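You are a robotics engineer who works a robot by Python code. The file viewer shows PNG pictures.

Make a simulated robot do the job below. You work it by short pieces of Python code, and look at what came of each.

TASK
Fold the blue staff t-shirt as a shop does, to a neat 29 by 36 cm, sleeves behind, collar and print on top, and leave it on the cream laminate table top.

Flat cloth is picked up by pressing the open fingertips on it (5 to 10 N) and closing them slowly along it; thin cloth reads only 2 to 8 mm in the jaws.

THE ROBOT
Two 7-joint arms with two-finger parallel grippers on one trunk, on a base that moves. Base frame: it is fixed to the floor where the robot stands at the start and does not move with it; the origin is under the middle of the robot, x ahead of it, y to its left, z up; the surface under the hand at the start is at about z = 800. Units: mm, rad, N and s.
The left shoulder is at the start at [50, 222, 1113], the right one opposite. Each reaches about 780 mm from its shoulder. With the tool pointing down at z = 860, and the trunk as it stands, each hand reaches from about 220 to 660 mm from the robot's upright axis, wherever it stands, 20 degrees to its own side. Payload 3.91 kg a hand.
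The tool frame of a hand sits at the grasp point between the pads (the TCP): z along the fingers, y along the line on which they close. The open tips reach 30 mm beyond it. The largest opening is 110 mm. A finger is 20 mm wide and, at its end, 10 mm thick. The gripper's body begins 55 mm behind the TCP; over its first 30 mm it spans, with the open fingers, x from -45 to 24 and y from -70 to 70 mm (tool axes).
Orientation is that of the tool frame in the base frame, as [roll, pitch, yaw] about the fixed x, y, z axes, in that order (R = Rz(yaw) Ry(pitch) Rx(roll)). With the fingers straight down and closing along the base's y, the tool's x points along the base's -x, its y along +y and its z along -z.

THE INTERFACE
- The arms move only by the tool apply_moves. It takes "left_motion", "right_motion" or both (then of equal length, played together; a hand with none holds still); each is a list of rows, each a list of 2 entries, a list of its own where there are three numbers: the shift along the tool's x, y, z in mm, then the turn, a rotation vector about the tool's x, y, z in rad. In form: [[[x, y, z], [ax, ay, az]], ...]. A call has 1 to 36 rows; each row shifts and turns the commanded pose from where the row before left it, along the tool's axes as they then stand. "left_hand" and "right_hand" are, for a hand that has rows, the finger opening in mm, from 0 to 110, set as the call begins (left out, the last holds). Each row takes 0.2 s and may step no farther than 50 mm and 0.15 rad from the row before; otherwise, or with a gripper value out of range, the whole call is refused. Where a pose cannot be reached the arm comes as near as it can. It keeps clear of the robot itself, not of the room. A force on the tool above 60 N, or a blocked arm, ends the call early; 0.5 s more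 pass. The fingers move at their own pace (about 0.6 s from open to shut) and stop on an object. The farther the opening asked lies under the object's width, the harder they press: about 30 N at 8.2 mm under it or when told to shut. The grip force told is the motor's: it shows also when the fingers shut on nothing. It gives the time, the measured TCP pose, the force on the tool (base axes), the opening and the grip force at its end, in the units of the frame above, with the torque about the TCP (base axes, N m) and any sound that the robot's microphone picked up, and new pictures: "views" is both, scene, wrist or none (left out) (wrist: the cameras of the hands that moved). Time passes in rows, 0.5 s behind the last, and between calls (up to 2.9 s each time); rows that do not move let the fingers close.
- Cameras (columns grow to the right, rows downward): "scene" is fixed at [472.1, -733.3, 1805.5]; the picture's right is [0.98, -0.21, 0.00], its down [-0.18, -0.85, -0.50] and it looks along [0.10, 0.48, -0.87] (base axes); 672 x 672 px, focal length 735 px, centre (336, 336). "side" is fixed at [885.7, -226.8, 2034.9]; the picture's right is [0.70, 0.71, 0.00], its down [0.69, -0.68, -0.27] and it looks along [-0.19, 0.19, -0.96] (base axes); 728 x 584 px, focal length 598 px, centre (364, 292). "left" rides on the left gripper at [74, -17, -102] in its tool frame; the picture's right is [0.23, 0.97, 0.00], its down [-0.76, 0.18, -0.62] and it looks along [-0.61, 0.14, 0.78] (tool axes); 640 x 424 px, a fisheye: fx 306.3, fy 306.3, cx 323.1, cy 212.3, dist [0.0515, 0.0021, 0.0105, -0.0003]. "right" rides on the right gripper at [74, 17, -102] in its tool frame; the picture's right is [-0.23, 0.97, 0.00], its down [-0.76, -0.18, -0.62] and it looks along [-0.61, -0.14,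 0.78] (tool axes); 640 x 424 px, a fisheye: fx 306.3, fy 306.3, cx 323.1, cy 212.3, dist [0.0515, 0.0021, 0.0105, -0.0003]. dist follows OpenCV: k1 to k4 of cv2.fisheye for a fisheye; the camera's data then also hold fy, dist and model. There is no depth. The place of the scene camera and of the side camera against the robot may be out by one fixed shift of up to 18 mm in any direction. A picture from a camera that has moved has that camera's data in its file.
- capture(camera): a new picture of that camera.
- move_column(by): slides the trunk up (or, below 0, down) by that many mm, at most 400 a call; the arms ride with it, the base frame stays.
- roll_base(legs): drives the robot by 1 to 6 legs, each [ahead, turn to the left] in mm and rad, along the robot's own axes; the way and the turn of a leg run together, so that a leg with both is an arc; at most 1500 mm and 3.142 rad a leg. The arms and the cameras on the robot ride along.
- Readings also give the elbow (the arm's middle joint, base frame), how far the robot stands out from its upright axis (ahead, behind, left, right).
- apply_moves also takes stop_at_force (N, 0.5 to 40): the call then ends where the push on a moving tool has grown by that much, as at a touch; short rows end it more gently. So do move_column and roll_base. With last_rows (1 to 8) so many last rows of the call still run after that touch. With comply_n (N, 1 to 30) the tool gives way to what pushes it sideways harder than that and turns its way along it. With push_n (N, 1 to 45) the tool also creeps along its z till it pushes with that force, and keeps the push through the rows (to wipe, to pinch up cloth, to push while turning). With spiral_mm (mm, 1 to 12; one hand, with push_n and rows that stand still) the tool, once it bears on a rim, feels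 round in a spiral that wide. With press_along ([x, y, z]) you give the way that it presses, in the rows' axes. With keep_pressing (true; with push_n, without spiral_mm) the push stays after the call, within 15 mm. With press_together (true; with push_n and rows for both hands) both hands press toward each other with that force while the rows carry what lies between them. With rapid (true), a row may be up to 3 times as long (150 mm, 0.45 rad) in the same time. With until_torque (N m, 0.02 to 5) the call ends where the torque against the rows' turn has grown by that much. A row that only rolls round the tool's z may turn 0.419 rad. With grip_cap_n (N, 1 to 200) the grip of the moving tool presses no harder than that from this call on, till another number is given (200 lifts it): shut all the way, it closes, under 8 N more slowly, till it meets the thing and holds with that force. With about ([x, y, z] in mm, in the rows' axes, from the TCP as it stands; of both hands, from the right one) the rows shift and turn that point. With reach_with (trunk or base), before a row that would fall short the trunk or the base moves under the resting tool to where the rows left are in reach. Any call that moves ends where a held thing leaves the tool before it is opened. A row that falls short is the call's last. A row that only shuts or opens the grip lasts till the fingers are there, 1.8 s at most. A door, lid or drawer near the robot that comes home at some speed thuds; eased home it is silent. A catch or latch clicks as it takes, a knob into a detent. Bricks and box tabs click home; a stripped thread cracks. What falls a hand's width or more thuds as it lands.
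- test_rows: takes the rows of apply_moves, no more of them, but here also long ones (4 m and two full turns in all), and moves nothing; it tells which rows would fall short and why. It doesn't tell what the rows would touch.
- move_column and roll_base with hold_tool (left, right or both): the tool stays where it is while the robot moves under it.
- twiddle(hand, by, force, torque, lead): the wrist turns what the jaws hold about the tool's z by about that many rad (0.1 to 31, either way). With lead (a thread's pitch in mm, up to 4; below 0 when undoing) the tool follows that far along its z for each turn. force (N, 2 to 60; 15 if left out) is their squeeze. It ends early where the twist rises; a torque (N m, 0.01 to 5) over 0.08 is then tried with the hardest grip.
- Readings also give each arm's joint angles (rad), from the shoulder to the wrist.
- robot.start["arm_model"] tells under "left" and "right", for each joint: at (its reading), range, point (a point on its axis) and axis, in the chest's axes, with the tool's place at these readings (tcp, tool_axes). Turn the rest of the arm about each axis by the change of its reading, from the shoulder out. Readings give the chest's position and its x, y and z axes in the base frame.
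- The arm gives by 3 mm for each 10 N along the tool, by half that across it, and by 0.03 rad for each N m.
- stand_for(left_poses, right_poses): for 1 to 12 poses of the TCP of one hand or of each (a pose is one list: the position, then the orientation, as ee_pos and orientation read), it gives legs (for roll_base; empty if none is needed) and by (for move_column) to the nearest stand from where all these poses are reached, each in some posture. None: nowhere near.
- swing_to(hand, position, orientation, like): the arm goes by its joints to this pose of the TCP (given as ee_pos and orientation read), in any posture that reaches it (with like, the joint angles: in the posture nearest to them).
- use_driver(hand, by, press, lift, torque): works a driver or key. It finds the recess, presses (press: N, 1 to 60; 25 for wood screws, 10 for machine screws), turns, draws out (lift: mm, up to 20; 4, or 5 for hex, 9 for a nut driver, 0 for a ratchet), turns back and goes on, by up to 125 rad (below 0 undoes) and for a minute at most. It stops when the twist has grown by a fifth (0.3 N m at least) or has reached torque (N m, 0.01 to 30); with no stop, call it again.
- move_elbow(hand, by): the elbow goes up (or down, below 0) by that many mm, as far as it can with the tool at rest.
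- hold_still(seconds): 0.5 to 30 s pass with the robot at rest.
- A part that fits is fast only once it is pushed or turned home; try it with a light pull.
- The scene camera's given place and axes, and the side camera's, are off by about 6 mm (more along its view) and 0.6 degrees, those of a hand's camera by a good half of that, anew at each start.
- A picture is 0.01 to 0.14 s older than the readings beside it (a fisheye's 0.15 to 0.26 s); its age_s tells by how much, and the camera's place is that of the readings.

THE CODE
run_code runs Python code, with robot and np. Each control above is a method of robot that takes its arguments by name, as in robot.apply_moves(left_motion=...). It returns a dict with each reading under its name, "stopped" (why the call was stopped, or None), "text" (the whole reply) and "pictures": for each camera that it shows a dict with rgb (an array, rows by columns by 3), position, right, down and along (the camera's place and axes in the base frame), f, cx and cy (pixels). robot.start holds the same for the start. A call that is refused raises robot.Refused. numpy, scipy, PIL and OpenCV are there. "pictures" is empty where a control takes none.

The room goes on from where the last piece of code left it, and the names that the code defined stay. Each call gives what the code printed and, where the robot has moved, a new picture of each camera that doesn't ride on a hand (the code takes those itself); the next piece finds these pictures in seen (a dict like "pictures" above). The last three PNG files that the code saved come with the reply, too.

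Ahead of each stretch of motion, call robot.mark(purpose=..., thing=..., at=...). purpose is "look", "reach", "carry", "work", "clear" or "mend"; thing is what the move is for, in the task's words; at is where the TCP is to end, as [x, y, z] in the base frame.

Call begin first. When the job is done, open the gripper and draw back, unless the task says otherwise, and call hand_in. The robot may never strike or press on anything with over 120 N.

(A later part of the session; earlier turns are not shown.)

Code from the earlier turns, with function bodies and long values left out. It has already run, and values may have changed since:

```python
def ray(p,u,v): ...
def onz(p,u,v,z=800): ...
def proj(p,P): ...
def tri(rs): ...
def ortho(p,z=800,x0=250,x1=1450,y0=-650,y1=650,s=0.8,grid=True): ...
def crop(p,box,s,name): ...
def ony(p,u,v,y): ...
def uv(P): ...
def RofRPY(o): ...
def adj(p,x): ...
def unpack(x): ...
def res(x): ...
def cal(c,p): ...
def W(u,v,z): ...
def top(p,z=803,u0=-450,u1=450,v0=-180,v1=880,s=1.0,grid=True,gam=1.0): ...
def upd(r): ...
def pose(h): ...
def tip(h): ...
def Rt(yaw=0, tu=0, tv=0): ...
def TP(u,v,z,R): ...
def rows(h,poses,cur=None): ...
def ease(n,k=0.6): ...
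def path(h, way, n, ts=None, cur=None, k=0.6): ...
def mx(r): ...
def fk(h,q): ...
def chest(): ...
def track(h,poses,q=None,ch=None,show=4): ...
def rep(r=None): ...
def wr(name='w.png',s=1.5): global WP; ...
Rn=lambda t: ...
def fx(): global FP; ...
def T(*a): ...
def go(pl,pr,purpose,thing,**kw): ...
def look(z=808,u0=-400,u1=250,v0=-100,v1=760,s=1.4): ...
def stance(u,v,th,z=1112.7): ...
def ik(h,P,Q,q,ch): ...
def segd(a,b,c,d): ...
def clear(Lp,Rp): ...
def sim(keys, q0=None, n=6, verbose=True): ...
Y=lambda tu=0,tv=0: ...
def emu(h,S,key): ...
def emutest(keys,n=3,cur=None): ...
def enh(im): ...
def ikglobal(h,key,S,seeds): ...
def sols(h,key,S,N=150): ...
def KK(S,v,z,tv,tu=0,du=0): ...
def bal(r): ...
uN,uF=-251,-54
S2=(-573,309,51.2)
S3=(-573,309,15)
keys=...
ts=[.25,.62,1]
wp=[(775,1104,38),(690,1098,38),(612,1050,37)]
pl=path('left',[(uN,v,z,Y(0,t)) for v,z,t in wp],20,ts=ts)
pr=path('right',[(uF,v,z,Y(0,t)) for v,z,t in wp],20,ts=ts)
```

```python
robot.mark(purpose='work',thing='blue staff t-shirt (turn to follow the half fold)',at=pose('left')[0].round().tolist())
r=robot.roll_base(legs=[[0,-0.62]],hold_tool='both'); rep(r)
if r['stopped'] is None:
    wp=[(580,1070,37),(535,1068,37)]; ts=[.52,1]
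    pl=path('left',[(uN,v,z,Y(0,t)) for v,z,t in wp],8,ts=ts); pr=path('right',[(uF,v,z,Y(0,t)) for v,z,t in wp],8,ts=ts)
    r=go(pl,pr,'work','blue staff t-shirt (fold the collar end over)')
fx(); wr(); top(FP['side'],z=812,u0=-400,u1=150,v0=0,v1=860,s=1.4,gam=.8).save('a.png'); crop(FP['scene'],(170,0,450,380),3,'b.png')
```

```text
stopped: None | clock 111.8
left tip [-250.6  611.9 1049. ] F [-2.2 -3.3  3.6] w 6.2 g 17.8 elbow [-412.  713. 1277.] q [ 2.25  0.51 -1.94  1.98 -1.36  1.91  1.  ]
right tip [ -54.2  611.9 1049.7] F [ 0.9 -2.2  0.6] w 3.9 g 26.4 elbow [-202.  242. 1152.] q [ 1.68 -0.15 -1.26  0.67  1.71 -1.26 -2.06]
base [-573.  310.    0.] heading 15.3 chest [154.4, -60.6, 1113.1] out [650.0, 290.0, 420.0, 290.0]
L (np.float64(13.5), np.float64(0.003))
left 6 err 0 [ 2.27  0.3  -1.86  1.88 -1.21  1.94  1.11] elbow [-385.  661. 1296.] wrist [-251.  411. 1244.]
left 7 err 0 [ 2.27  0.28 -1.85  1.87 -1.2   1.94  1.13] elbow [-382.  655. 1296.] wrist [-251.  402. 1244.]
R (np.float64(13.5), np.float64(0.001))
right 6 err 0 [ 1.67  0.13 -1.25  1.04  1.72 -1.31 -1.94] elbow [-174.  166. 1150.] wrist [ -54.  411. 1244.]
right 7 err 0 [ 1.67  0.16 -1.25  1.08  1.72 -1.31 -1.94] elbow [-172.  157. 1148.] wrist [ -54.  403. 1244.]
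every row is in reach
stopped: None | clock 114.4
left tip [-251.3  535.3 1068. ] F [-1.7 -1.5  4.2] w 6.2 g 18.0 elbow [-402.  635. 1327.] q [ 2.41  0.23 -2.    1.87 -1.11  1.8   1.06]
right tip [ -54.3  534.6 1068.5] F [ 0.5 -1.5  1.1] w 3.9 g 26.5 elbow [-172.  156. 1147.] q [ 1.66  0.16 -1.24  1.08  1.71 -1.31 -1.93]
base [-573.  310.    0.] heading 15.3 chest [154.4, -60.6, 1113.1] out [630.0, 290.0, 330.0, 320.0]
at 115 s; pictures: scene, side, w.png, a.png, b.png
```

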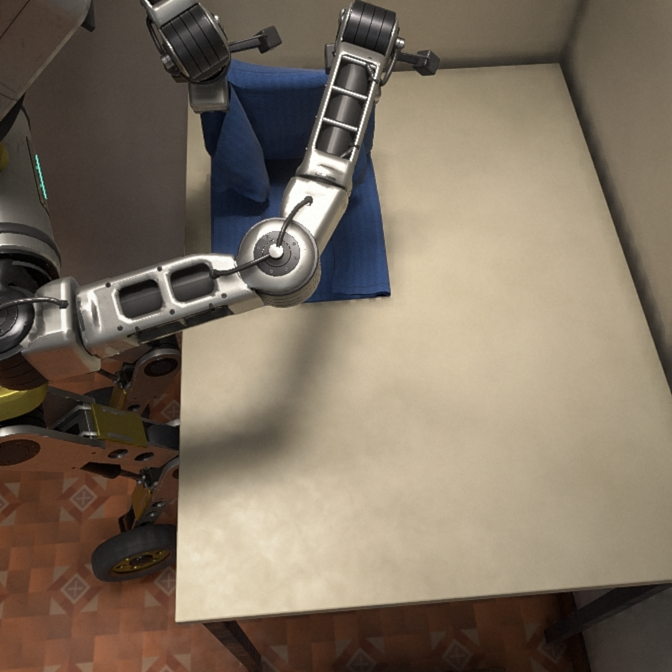

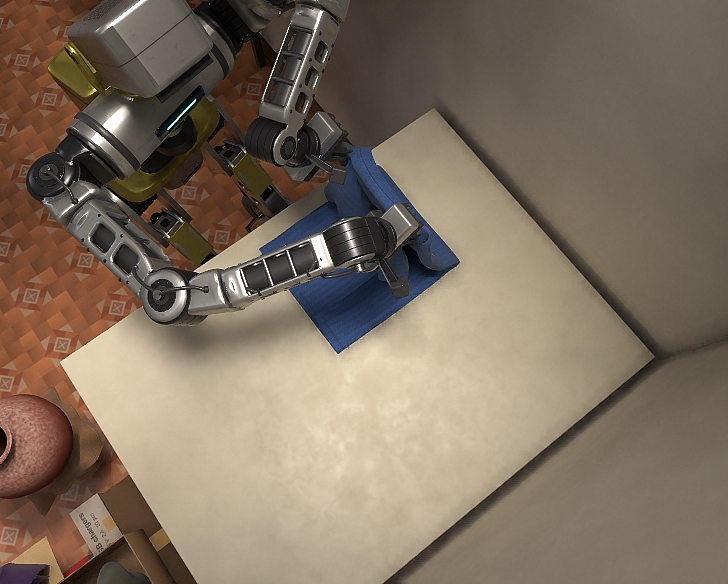

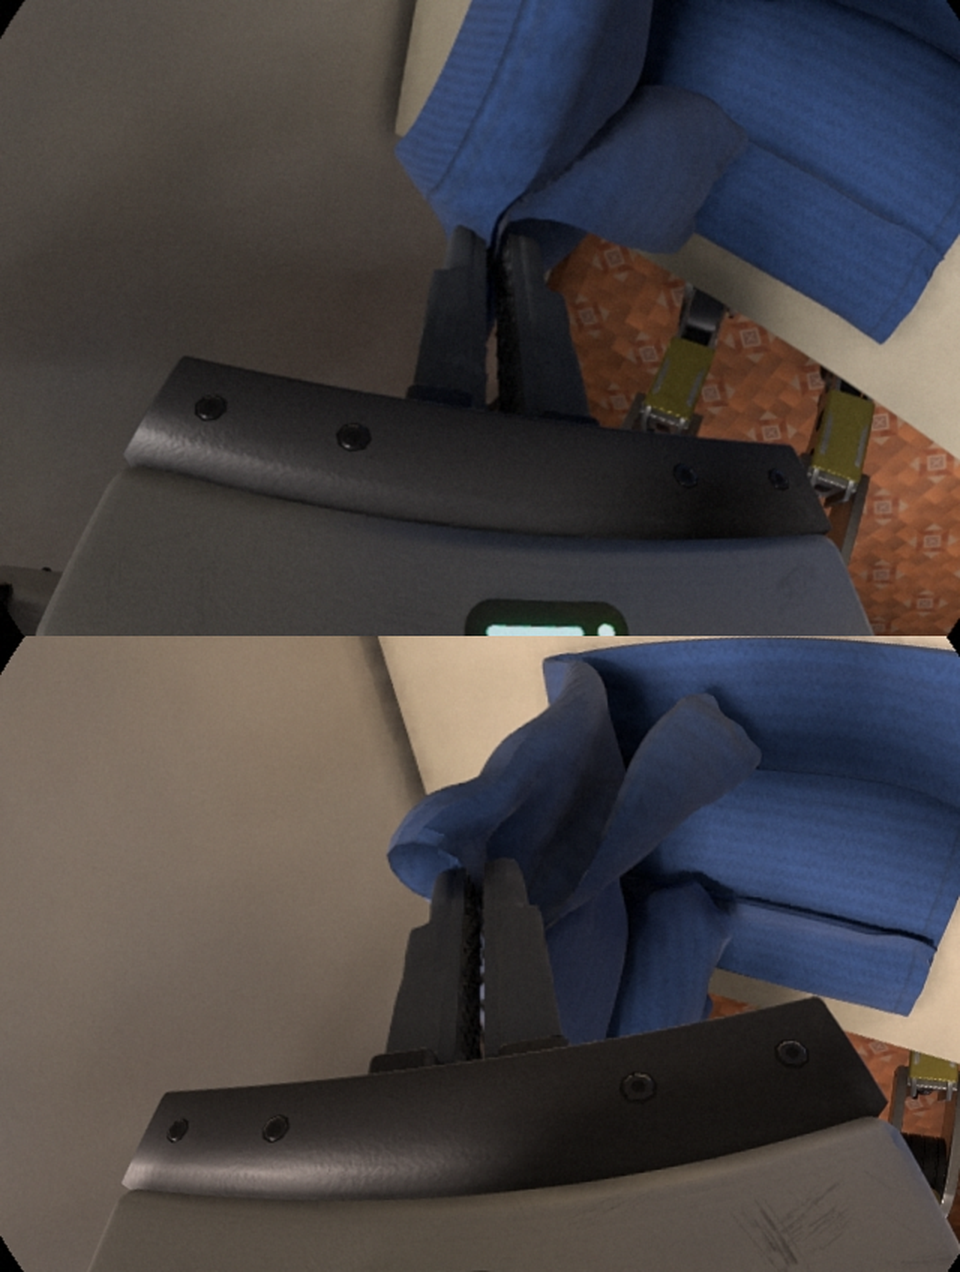

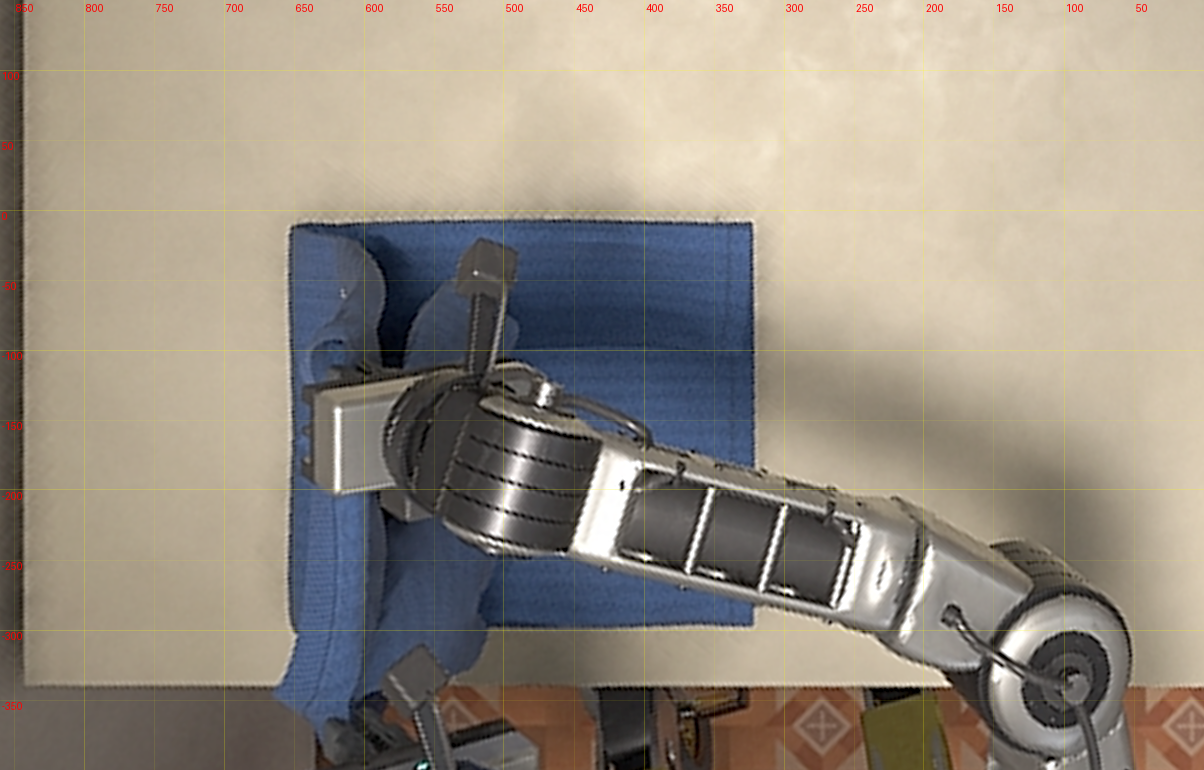

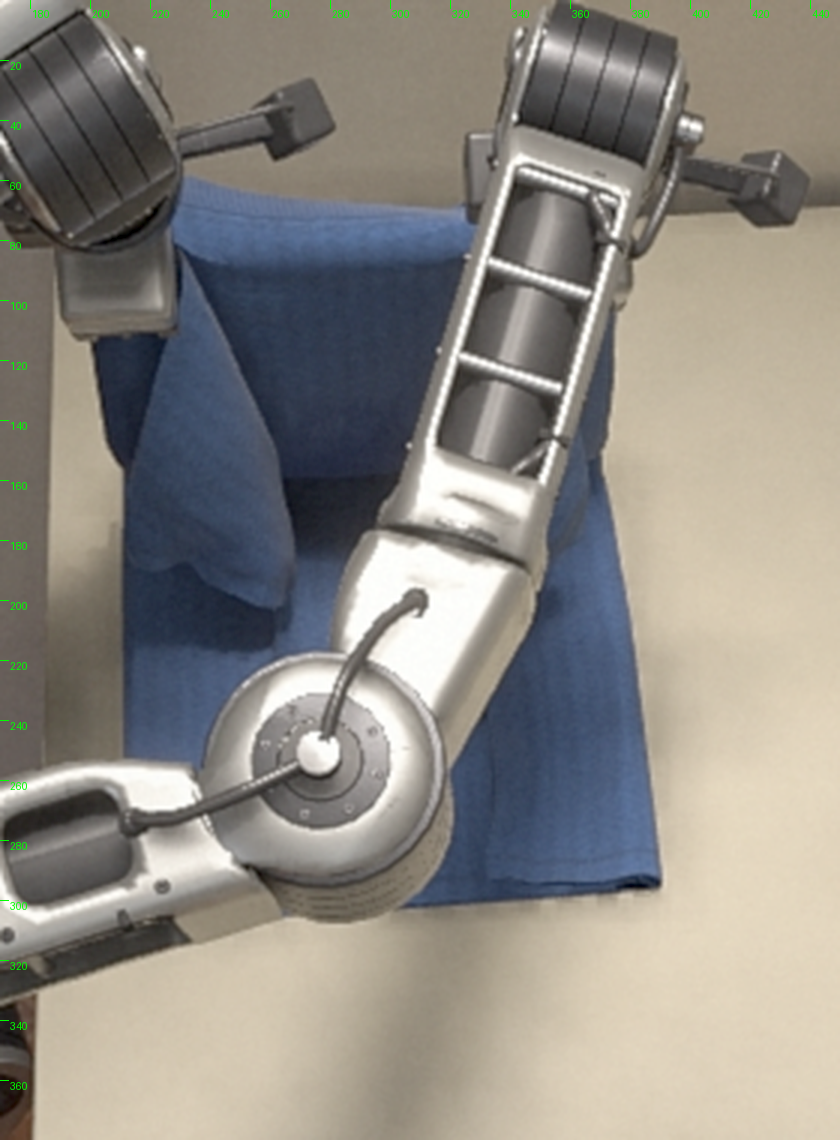

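```python
crop(WP['left'],(320,20,560,220),5,'a.png'); crop(FP['side'],(300,130,470,300),6,'b.png'); crop(WP['right'],(340,0,560,280),4,'c.png')
```

```text
at 115 s; pictures: a.png, b.png, c.png
```

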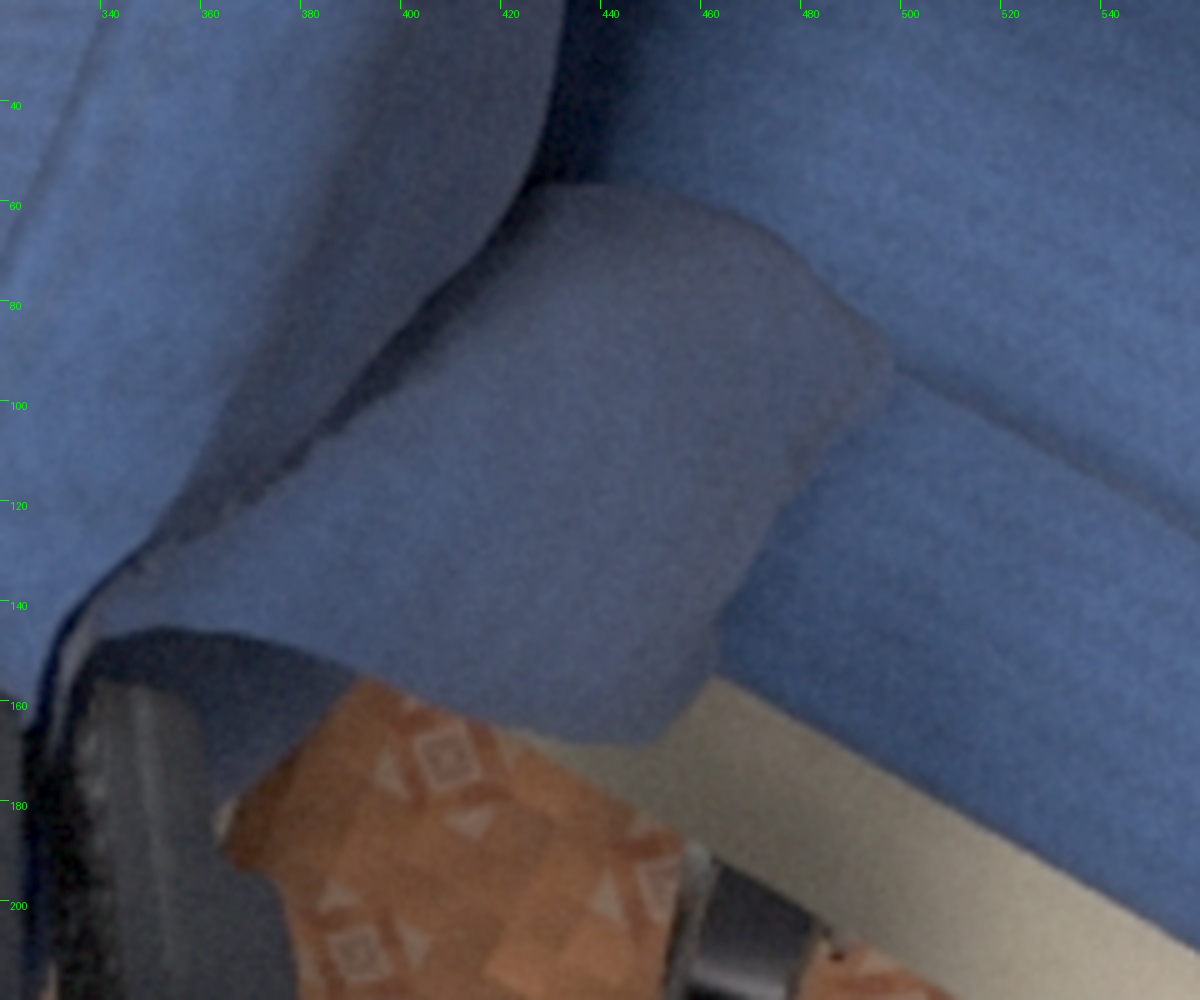

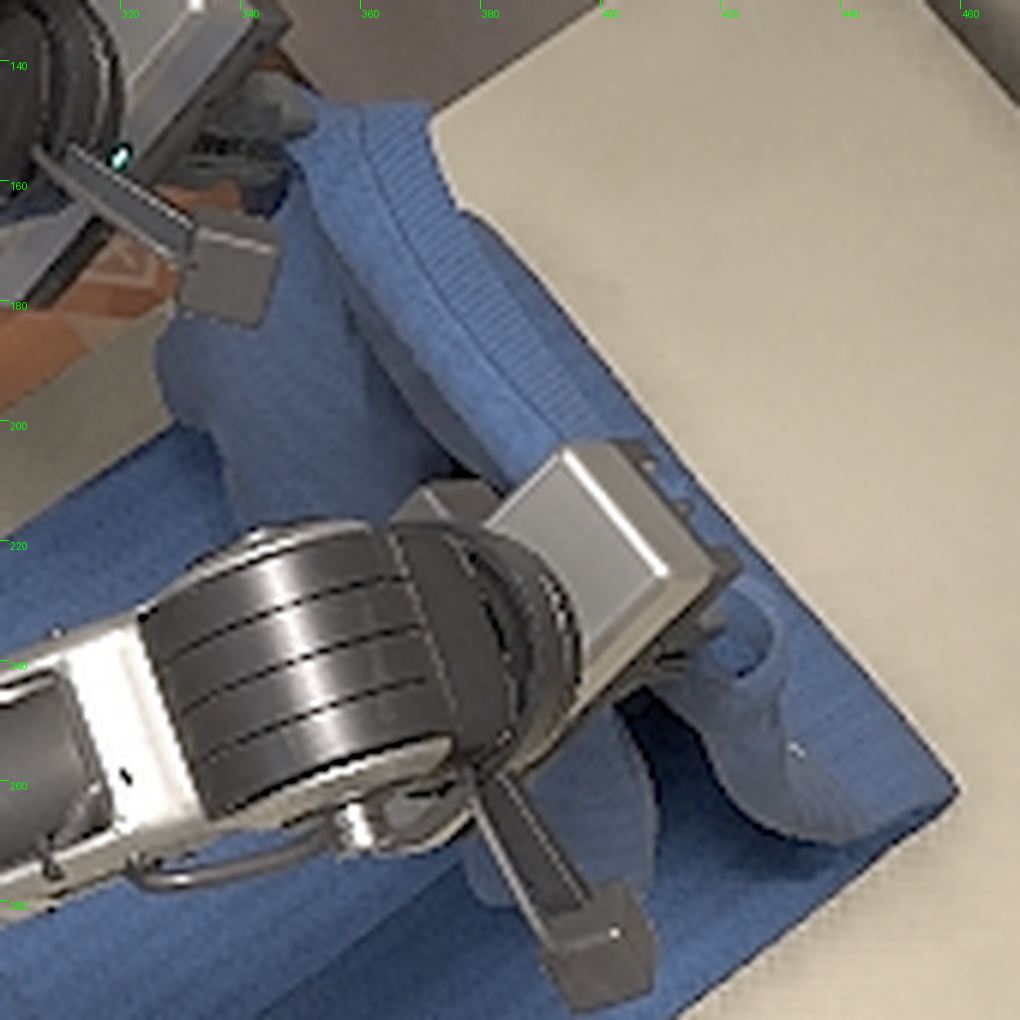

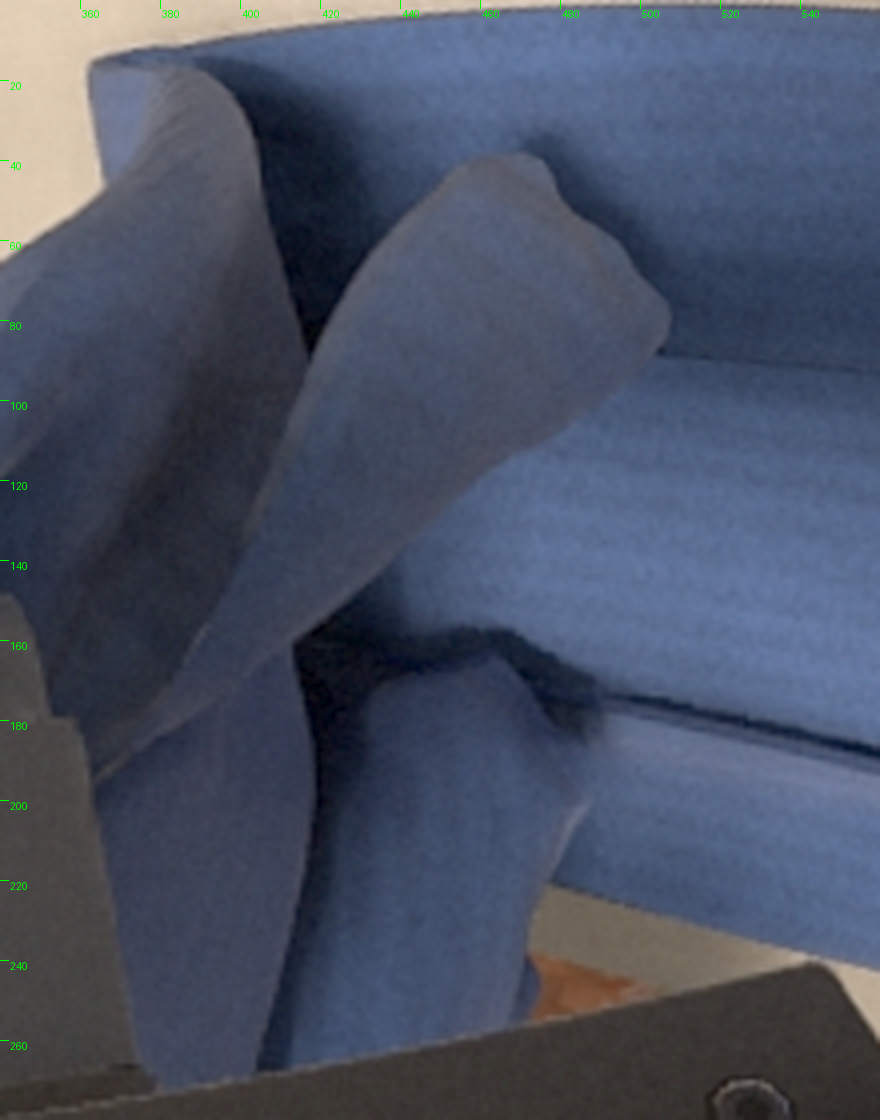

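```python
def T(*a): X,e=tri([ray(p,*w) for p,w in a]); return uv(X).round(),e
L_,R_,D_,S_=WP['left'],WP['right'],FP['side'],FP['scene']
print('near outer',T((D_,(327,192)),(L_,(452,168)),(S_,(213,184))))
print('near inner',T((L_,(498,92)),(S_,(259,202)),(R_,(488,186))))
print('far a',T((R_,(507,80)),(D_,(379,279))))
print('far b',T((R_,(466,39)),(D_,(404,283))))
print('far kink',T((R_,(362,16)),(D_,(460,262))))
print('far bulge',T((R_,(403,33)),(D_,(432,269))))
```

```text
near outer (array([-282.,  498.,  900.]), [2.0, 1.7, 0.4])
near inner (array([-208.,  496.,  847.]), [4.2, 6.4, 3.5])
far a (array([-85., 488., 816.]), [0.9, 0.9])
far b (array([  13.,  453., 1128.]), [0.6, 0.6])
far kink (array([ -8., 646., 829.]), [1.2, 1.2])
far bulge (array([-24., 575., 877.]), [0.1, 0.1])
at 115 s; pictures: none, as the robot has not moved
```

```python
wp=[(592,1062,37),(616,1032,37),(585,1000,37),(520,952,36),(450,905,35)]; ts=[.2,.36,.52,.76,1]
pl=path('left',[(uN,v,z,Y(0,t)) for v,z,t in wp],24,ts=ts,k=0.3); pr=path('right',[(uF,v,z,Y(0,t)) for v,z,t in wp],24,ts=ts,k=0.3)
r=go(pl,pr,'work','blue staff t-shirt (lay the top half down)')
fx(); wr(); top(FP['side'],z=812,u0=-400,u1=150,v0=100,v1=860,s=1.6,gam=.8).save('a.png'); crop(FP['scene'],(170,60,450,380),4,'b.png')
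```

```text
L (np.float64(16.0), np.float64(0.003))
left 6 err 0 [ 2.41  0.42 -2.1   1.97 -1.26  1.76  0.97] elbow [-425.  687. 1313.] wrist [-251.  473. 1228.]
left 13 err 0 [ 2.27  0.28 -2.12  2.   -1.29  1.65  1.17] elbow [-380.  658. 1292.] wrist [-251.  435. 1161.]
left 20 err 0 [ 2.11 -0.   -2.08  1.88 -1.26  1.58  1.37] elbow [-327.  585. 1257.] wrist [-251.  352. 1104.]
left 23 err 0 [ 2.06 -0.1  -2.08  1.81 -1.26  1.57  1.41] elbow [-315.  558. 1242.] wrist [-251.  324. 1085.]
R (np.float64(16.0), np.float64(0.003))
right 6 err 0 [ 1.68 -0.12 -1.25  0.71  1.7  -1.27 -2.05] elbow [-198.  235. 1152.] wrist [ -54.  473. 1228.]
right 13 err 0 [ 1.53  0.09 -1.31  1.04  1.64 -1.17 -1.97] elbow [-175.  178. 1107.] wrist [ -54.  435. 1161.]
right 20 err 0 [ 1.41  0.38 -1.35  1.37  1.6  -1.12 -1.95] elbow [-169.   89. 1071.] wrist [ -54.  352. 1104.]
right 23 err 0 [ 1.36  0.48 -1.35  1.45  1.6  -1.1  -1.97] elbow [-173.   62. 1061.] wrist [ -54.  324. 1085.]
every row is in reach
stopped: None | clock 121.6
left tip [-250.3  449.5  904.3] F [-1.9 -2.   4. ] w 6.2 g 18.1 elbow [-314.  558. 1238.] q [ 2.04 -0.1  -2.07  1.8  -1.26  1.58  1.41]
right tip [-54.3 450.2 904.9] F [-0.1 -1.4  1.2] w 3.9 g 25.9 elbow [-173.   62. 1061.] q [ 1.36  0.48 -1.35  1.44  1.6  -1.1  -1.98]
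base [-573.  310.    0.] heading 15.3 chest [154.4, -60.5, 1113.2] out [610.0, 290.0, 290.0, 410.0]
at 122 s; pictures: scene, side, w.png, a.png, b.png
```

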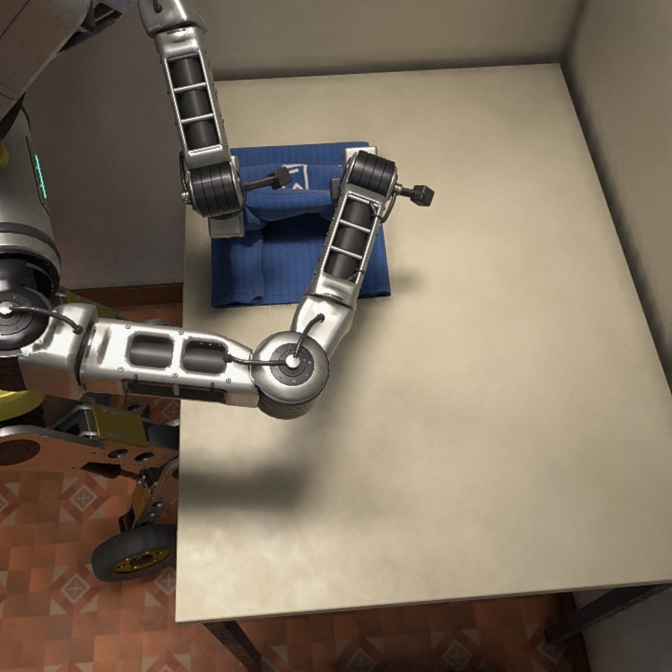

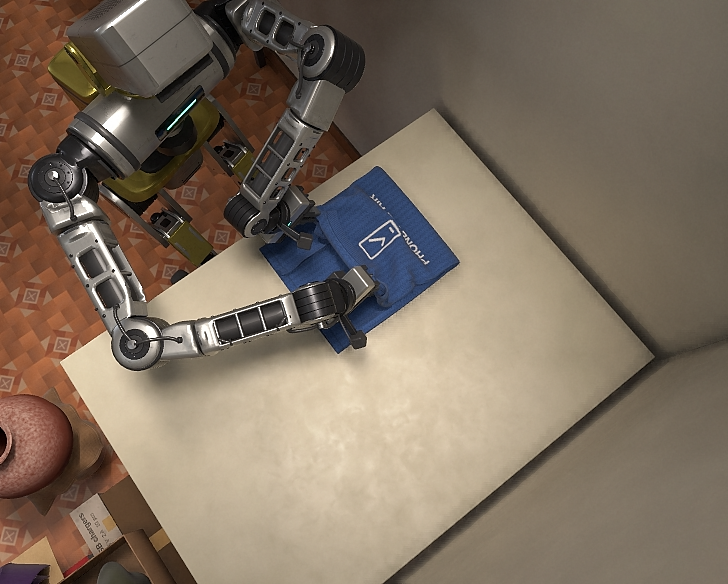

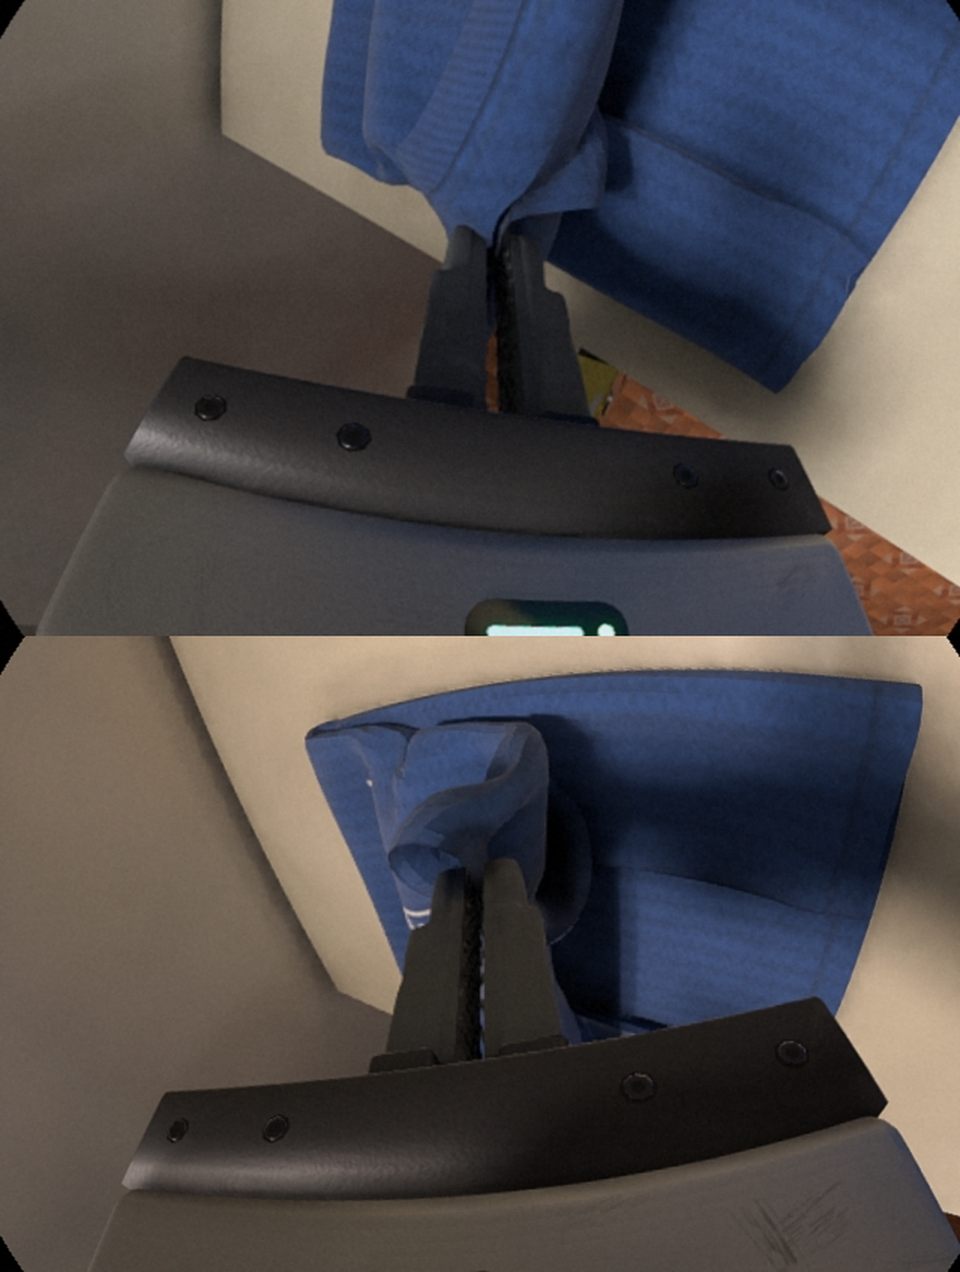

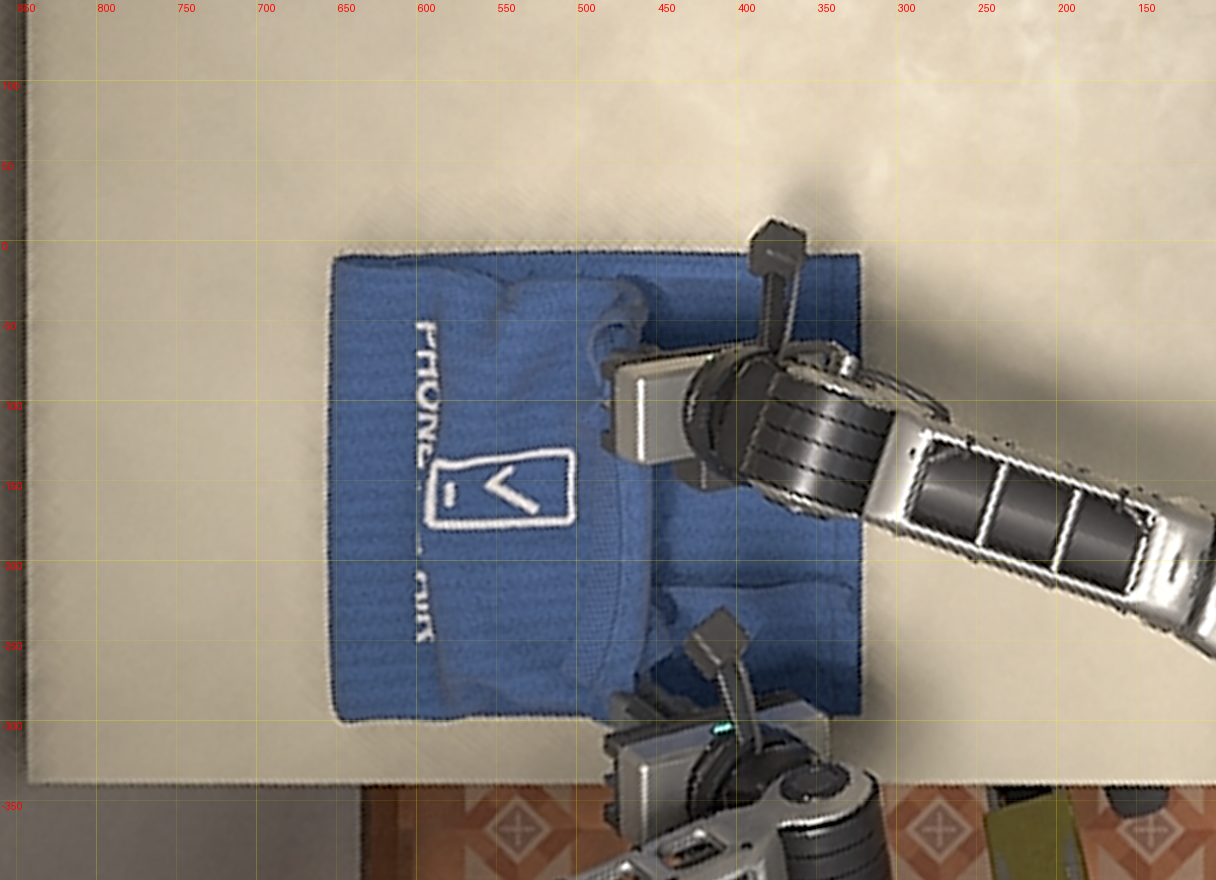

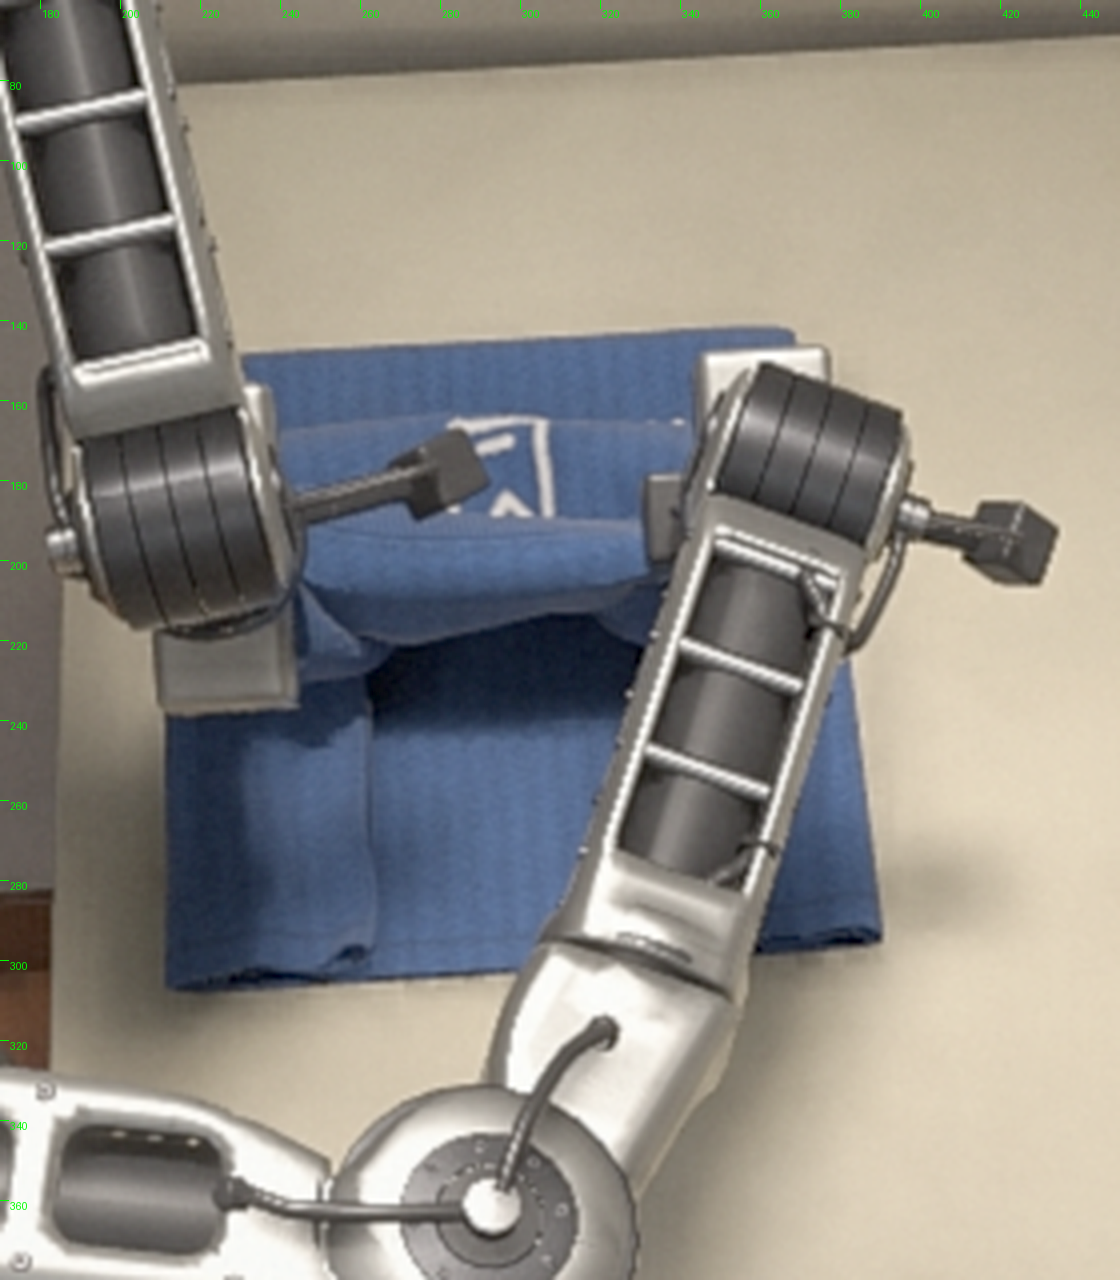

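```python
wp=[(405,890,35),(374,850,34)]; ts=[.5,1]
pl=path('left',[(uN,v,z,Y(0,t)) for v,z,t in wp],10,ts=ts); pr=path('right',[(uF,v,z,Y(0,t)) for v,z,t in wp],10,ts=ts)
r=go(pl,pr,'work','blue staff t-shirt (lay the collar on the hem)')
def look2():
    fx(); wr(); top(FP['side'],z=815,u0=-360,u1=60,v0=220,v1=720,s=2.4,gam=.8).save('a.png'); crop(FP['scene'],(180,110,430,340),5,'b.png')
look2()
```

```text
L (np.float64(11.9), np.float64(0.004))
left 6 err 0 [ 1.95 -0.3  -2.06  1.63 -1.25  1.58  1.46] elbow [-302.  503. 1208.] wrist [-251.  263. 1055.]
left 9 err 0 [ 1.89 -0.35 -2.1   1.57 -1.27  1.56  1.47] elbow [-299.  488. 1190.] wrist [-251.  251. 1032.]
R (np.float64(12.0), np.float64(0.004))
right 6 err 0 [ 1.28  0.66 -1.35  1.57  1.61 -1.07 -2.05] elbow [-189.    8. 1047.] wrist [ -54.  263. 1055.]
right 9 err 0 [ 1.24  0.69 -1.36  1.57  1.6  -1.04 -2.09] elbow [-1.950e+02 -1.000e+00  1.039e+03] wrist [ -54.  251. 1032.]
every row is in reach
stopped: None | clock 124.1
left tip [-251.   374.9  850.5] F [-2.2 -0.8  3.6] w 6.2 g 18.1 elbow [-292.  503. 1171.] q [ 1.82 -0.3  -2.03  1.58 -1.35  1.64  1.5 ]
right tip [-54.  373.5 849.7] F [ 0.9 -1.6  1. ] w 3.9 g 26.7 elbow [-1.940e+02 -1.000e+00  1.039e+03] q [ 1.25  0.69 -1.37  1.57  1.61 -1.04 -2.09]
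base [-573.  310.    0.] heading 15.3 chest [154.3, -60.5, 1112.0] out [590.0, 290.0, 290.0, 460.0]
at 124 s; pictures: scene, side, w.png, a.png, b.png
```

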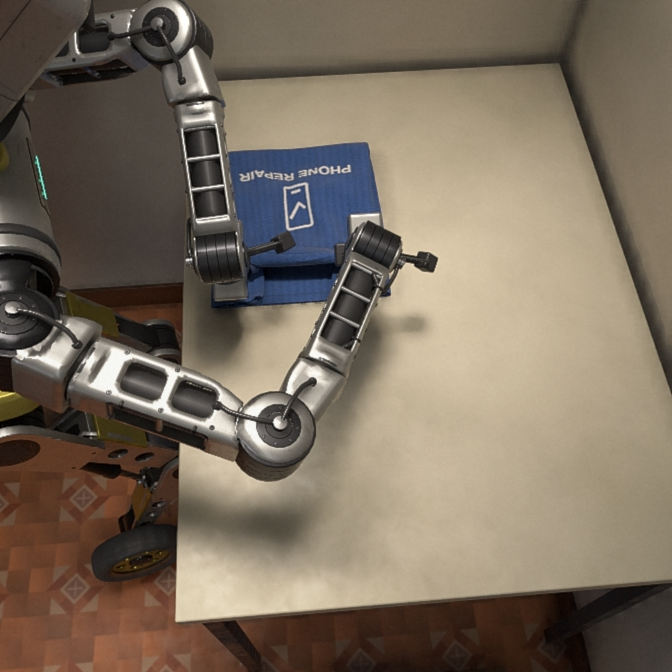

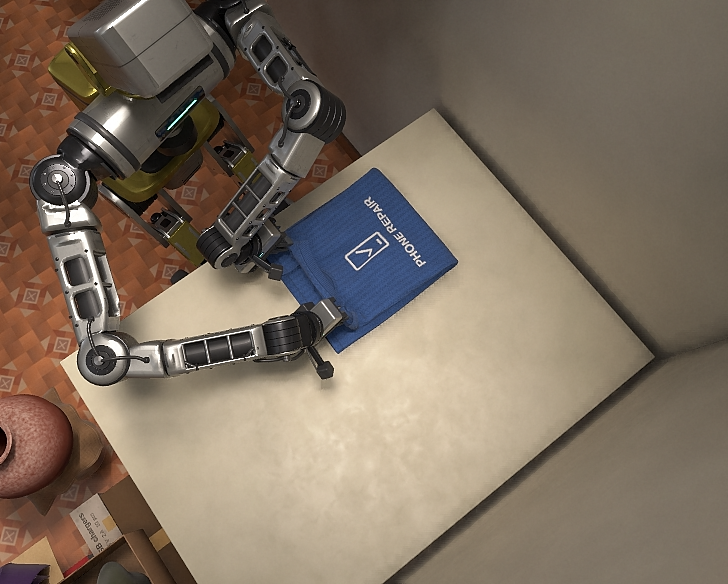

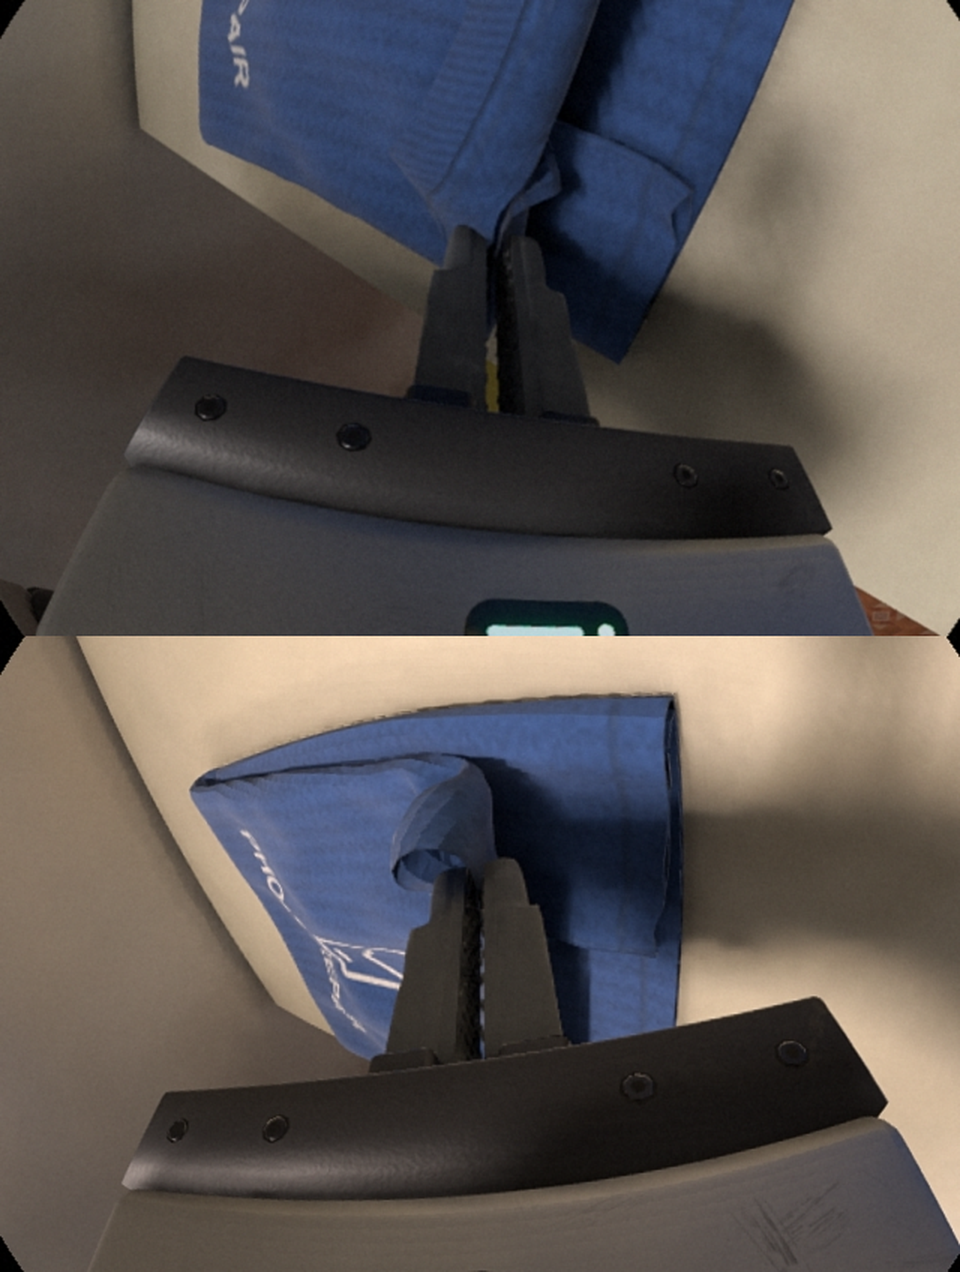

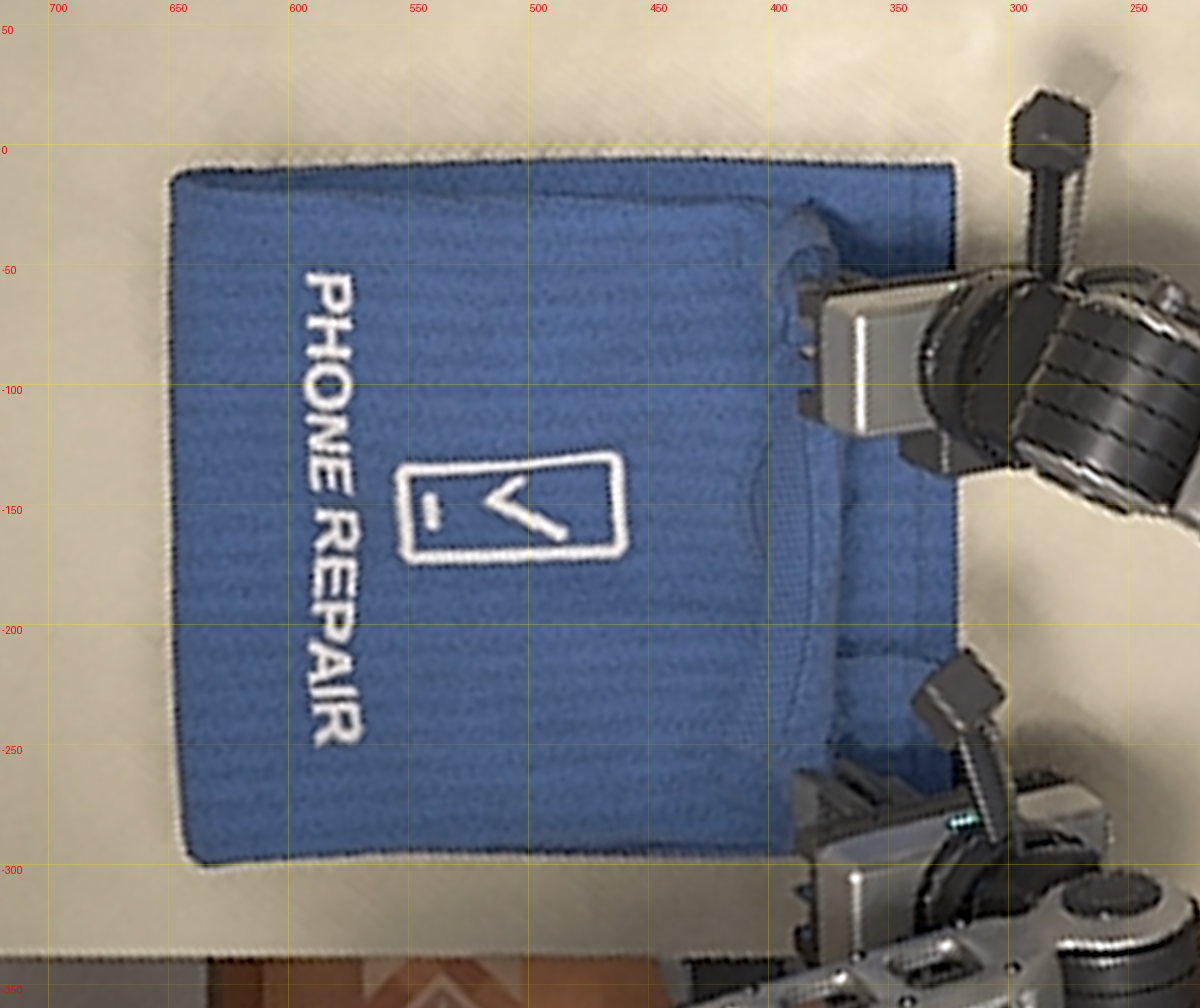

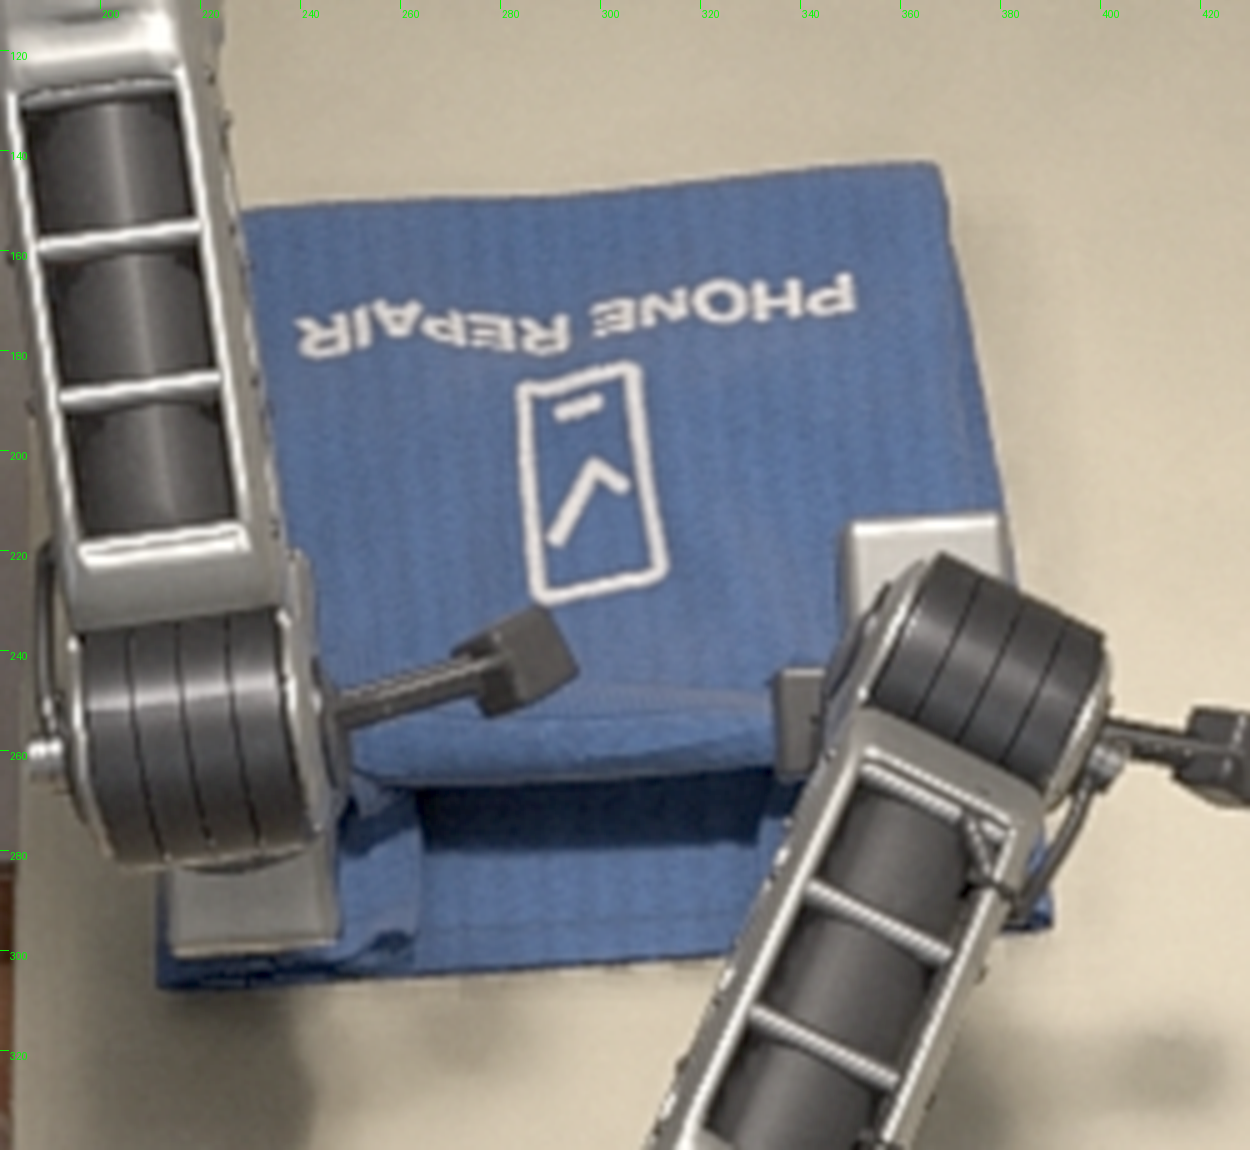

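```python
print(tip('left'),tip('right'))
look2()
```

```text
[-251.00339836  374.87655463  850.54862644] [-53.98160196 373.54142571 849.698506  ]
at 124 s; pictures: w.png, a.png, b.png
```

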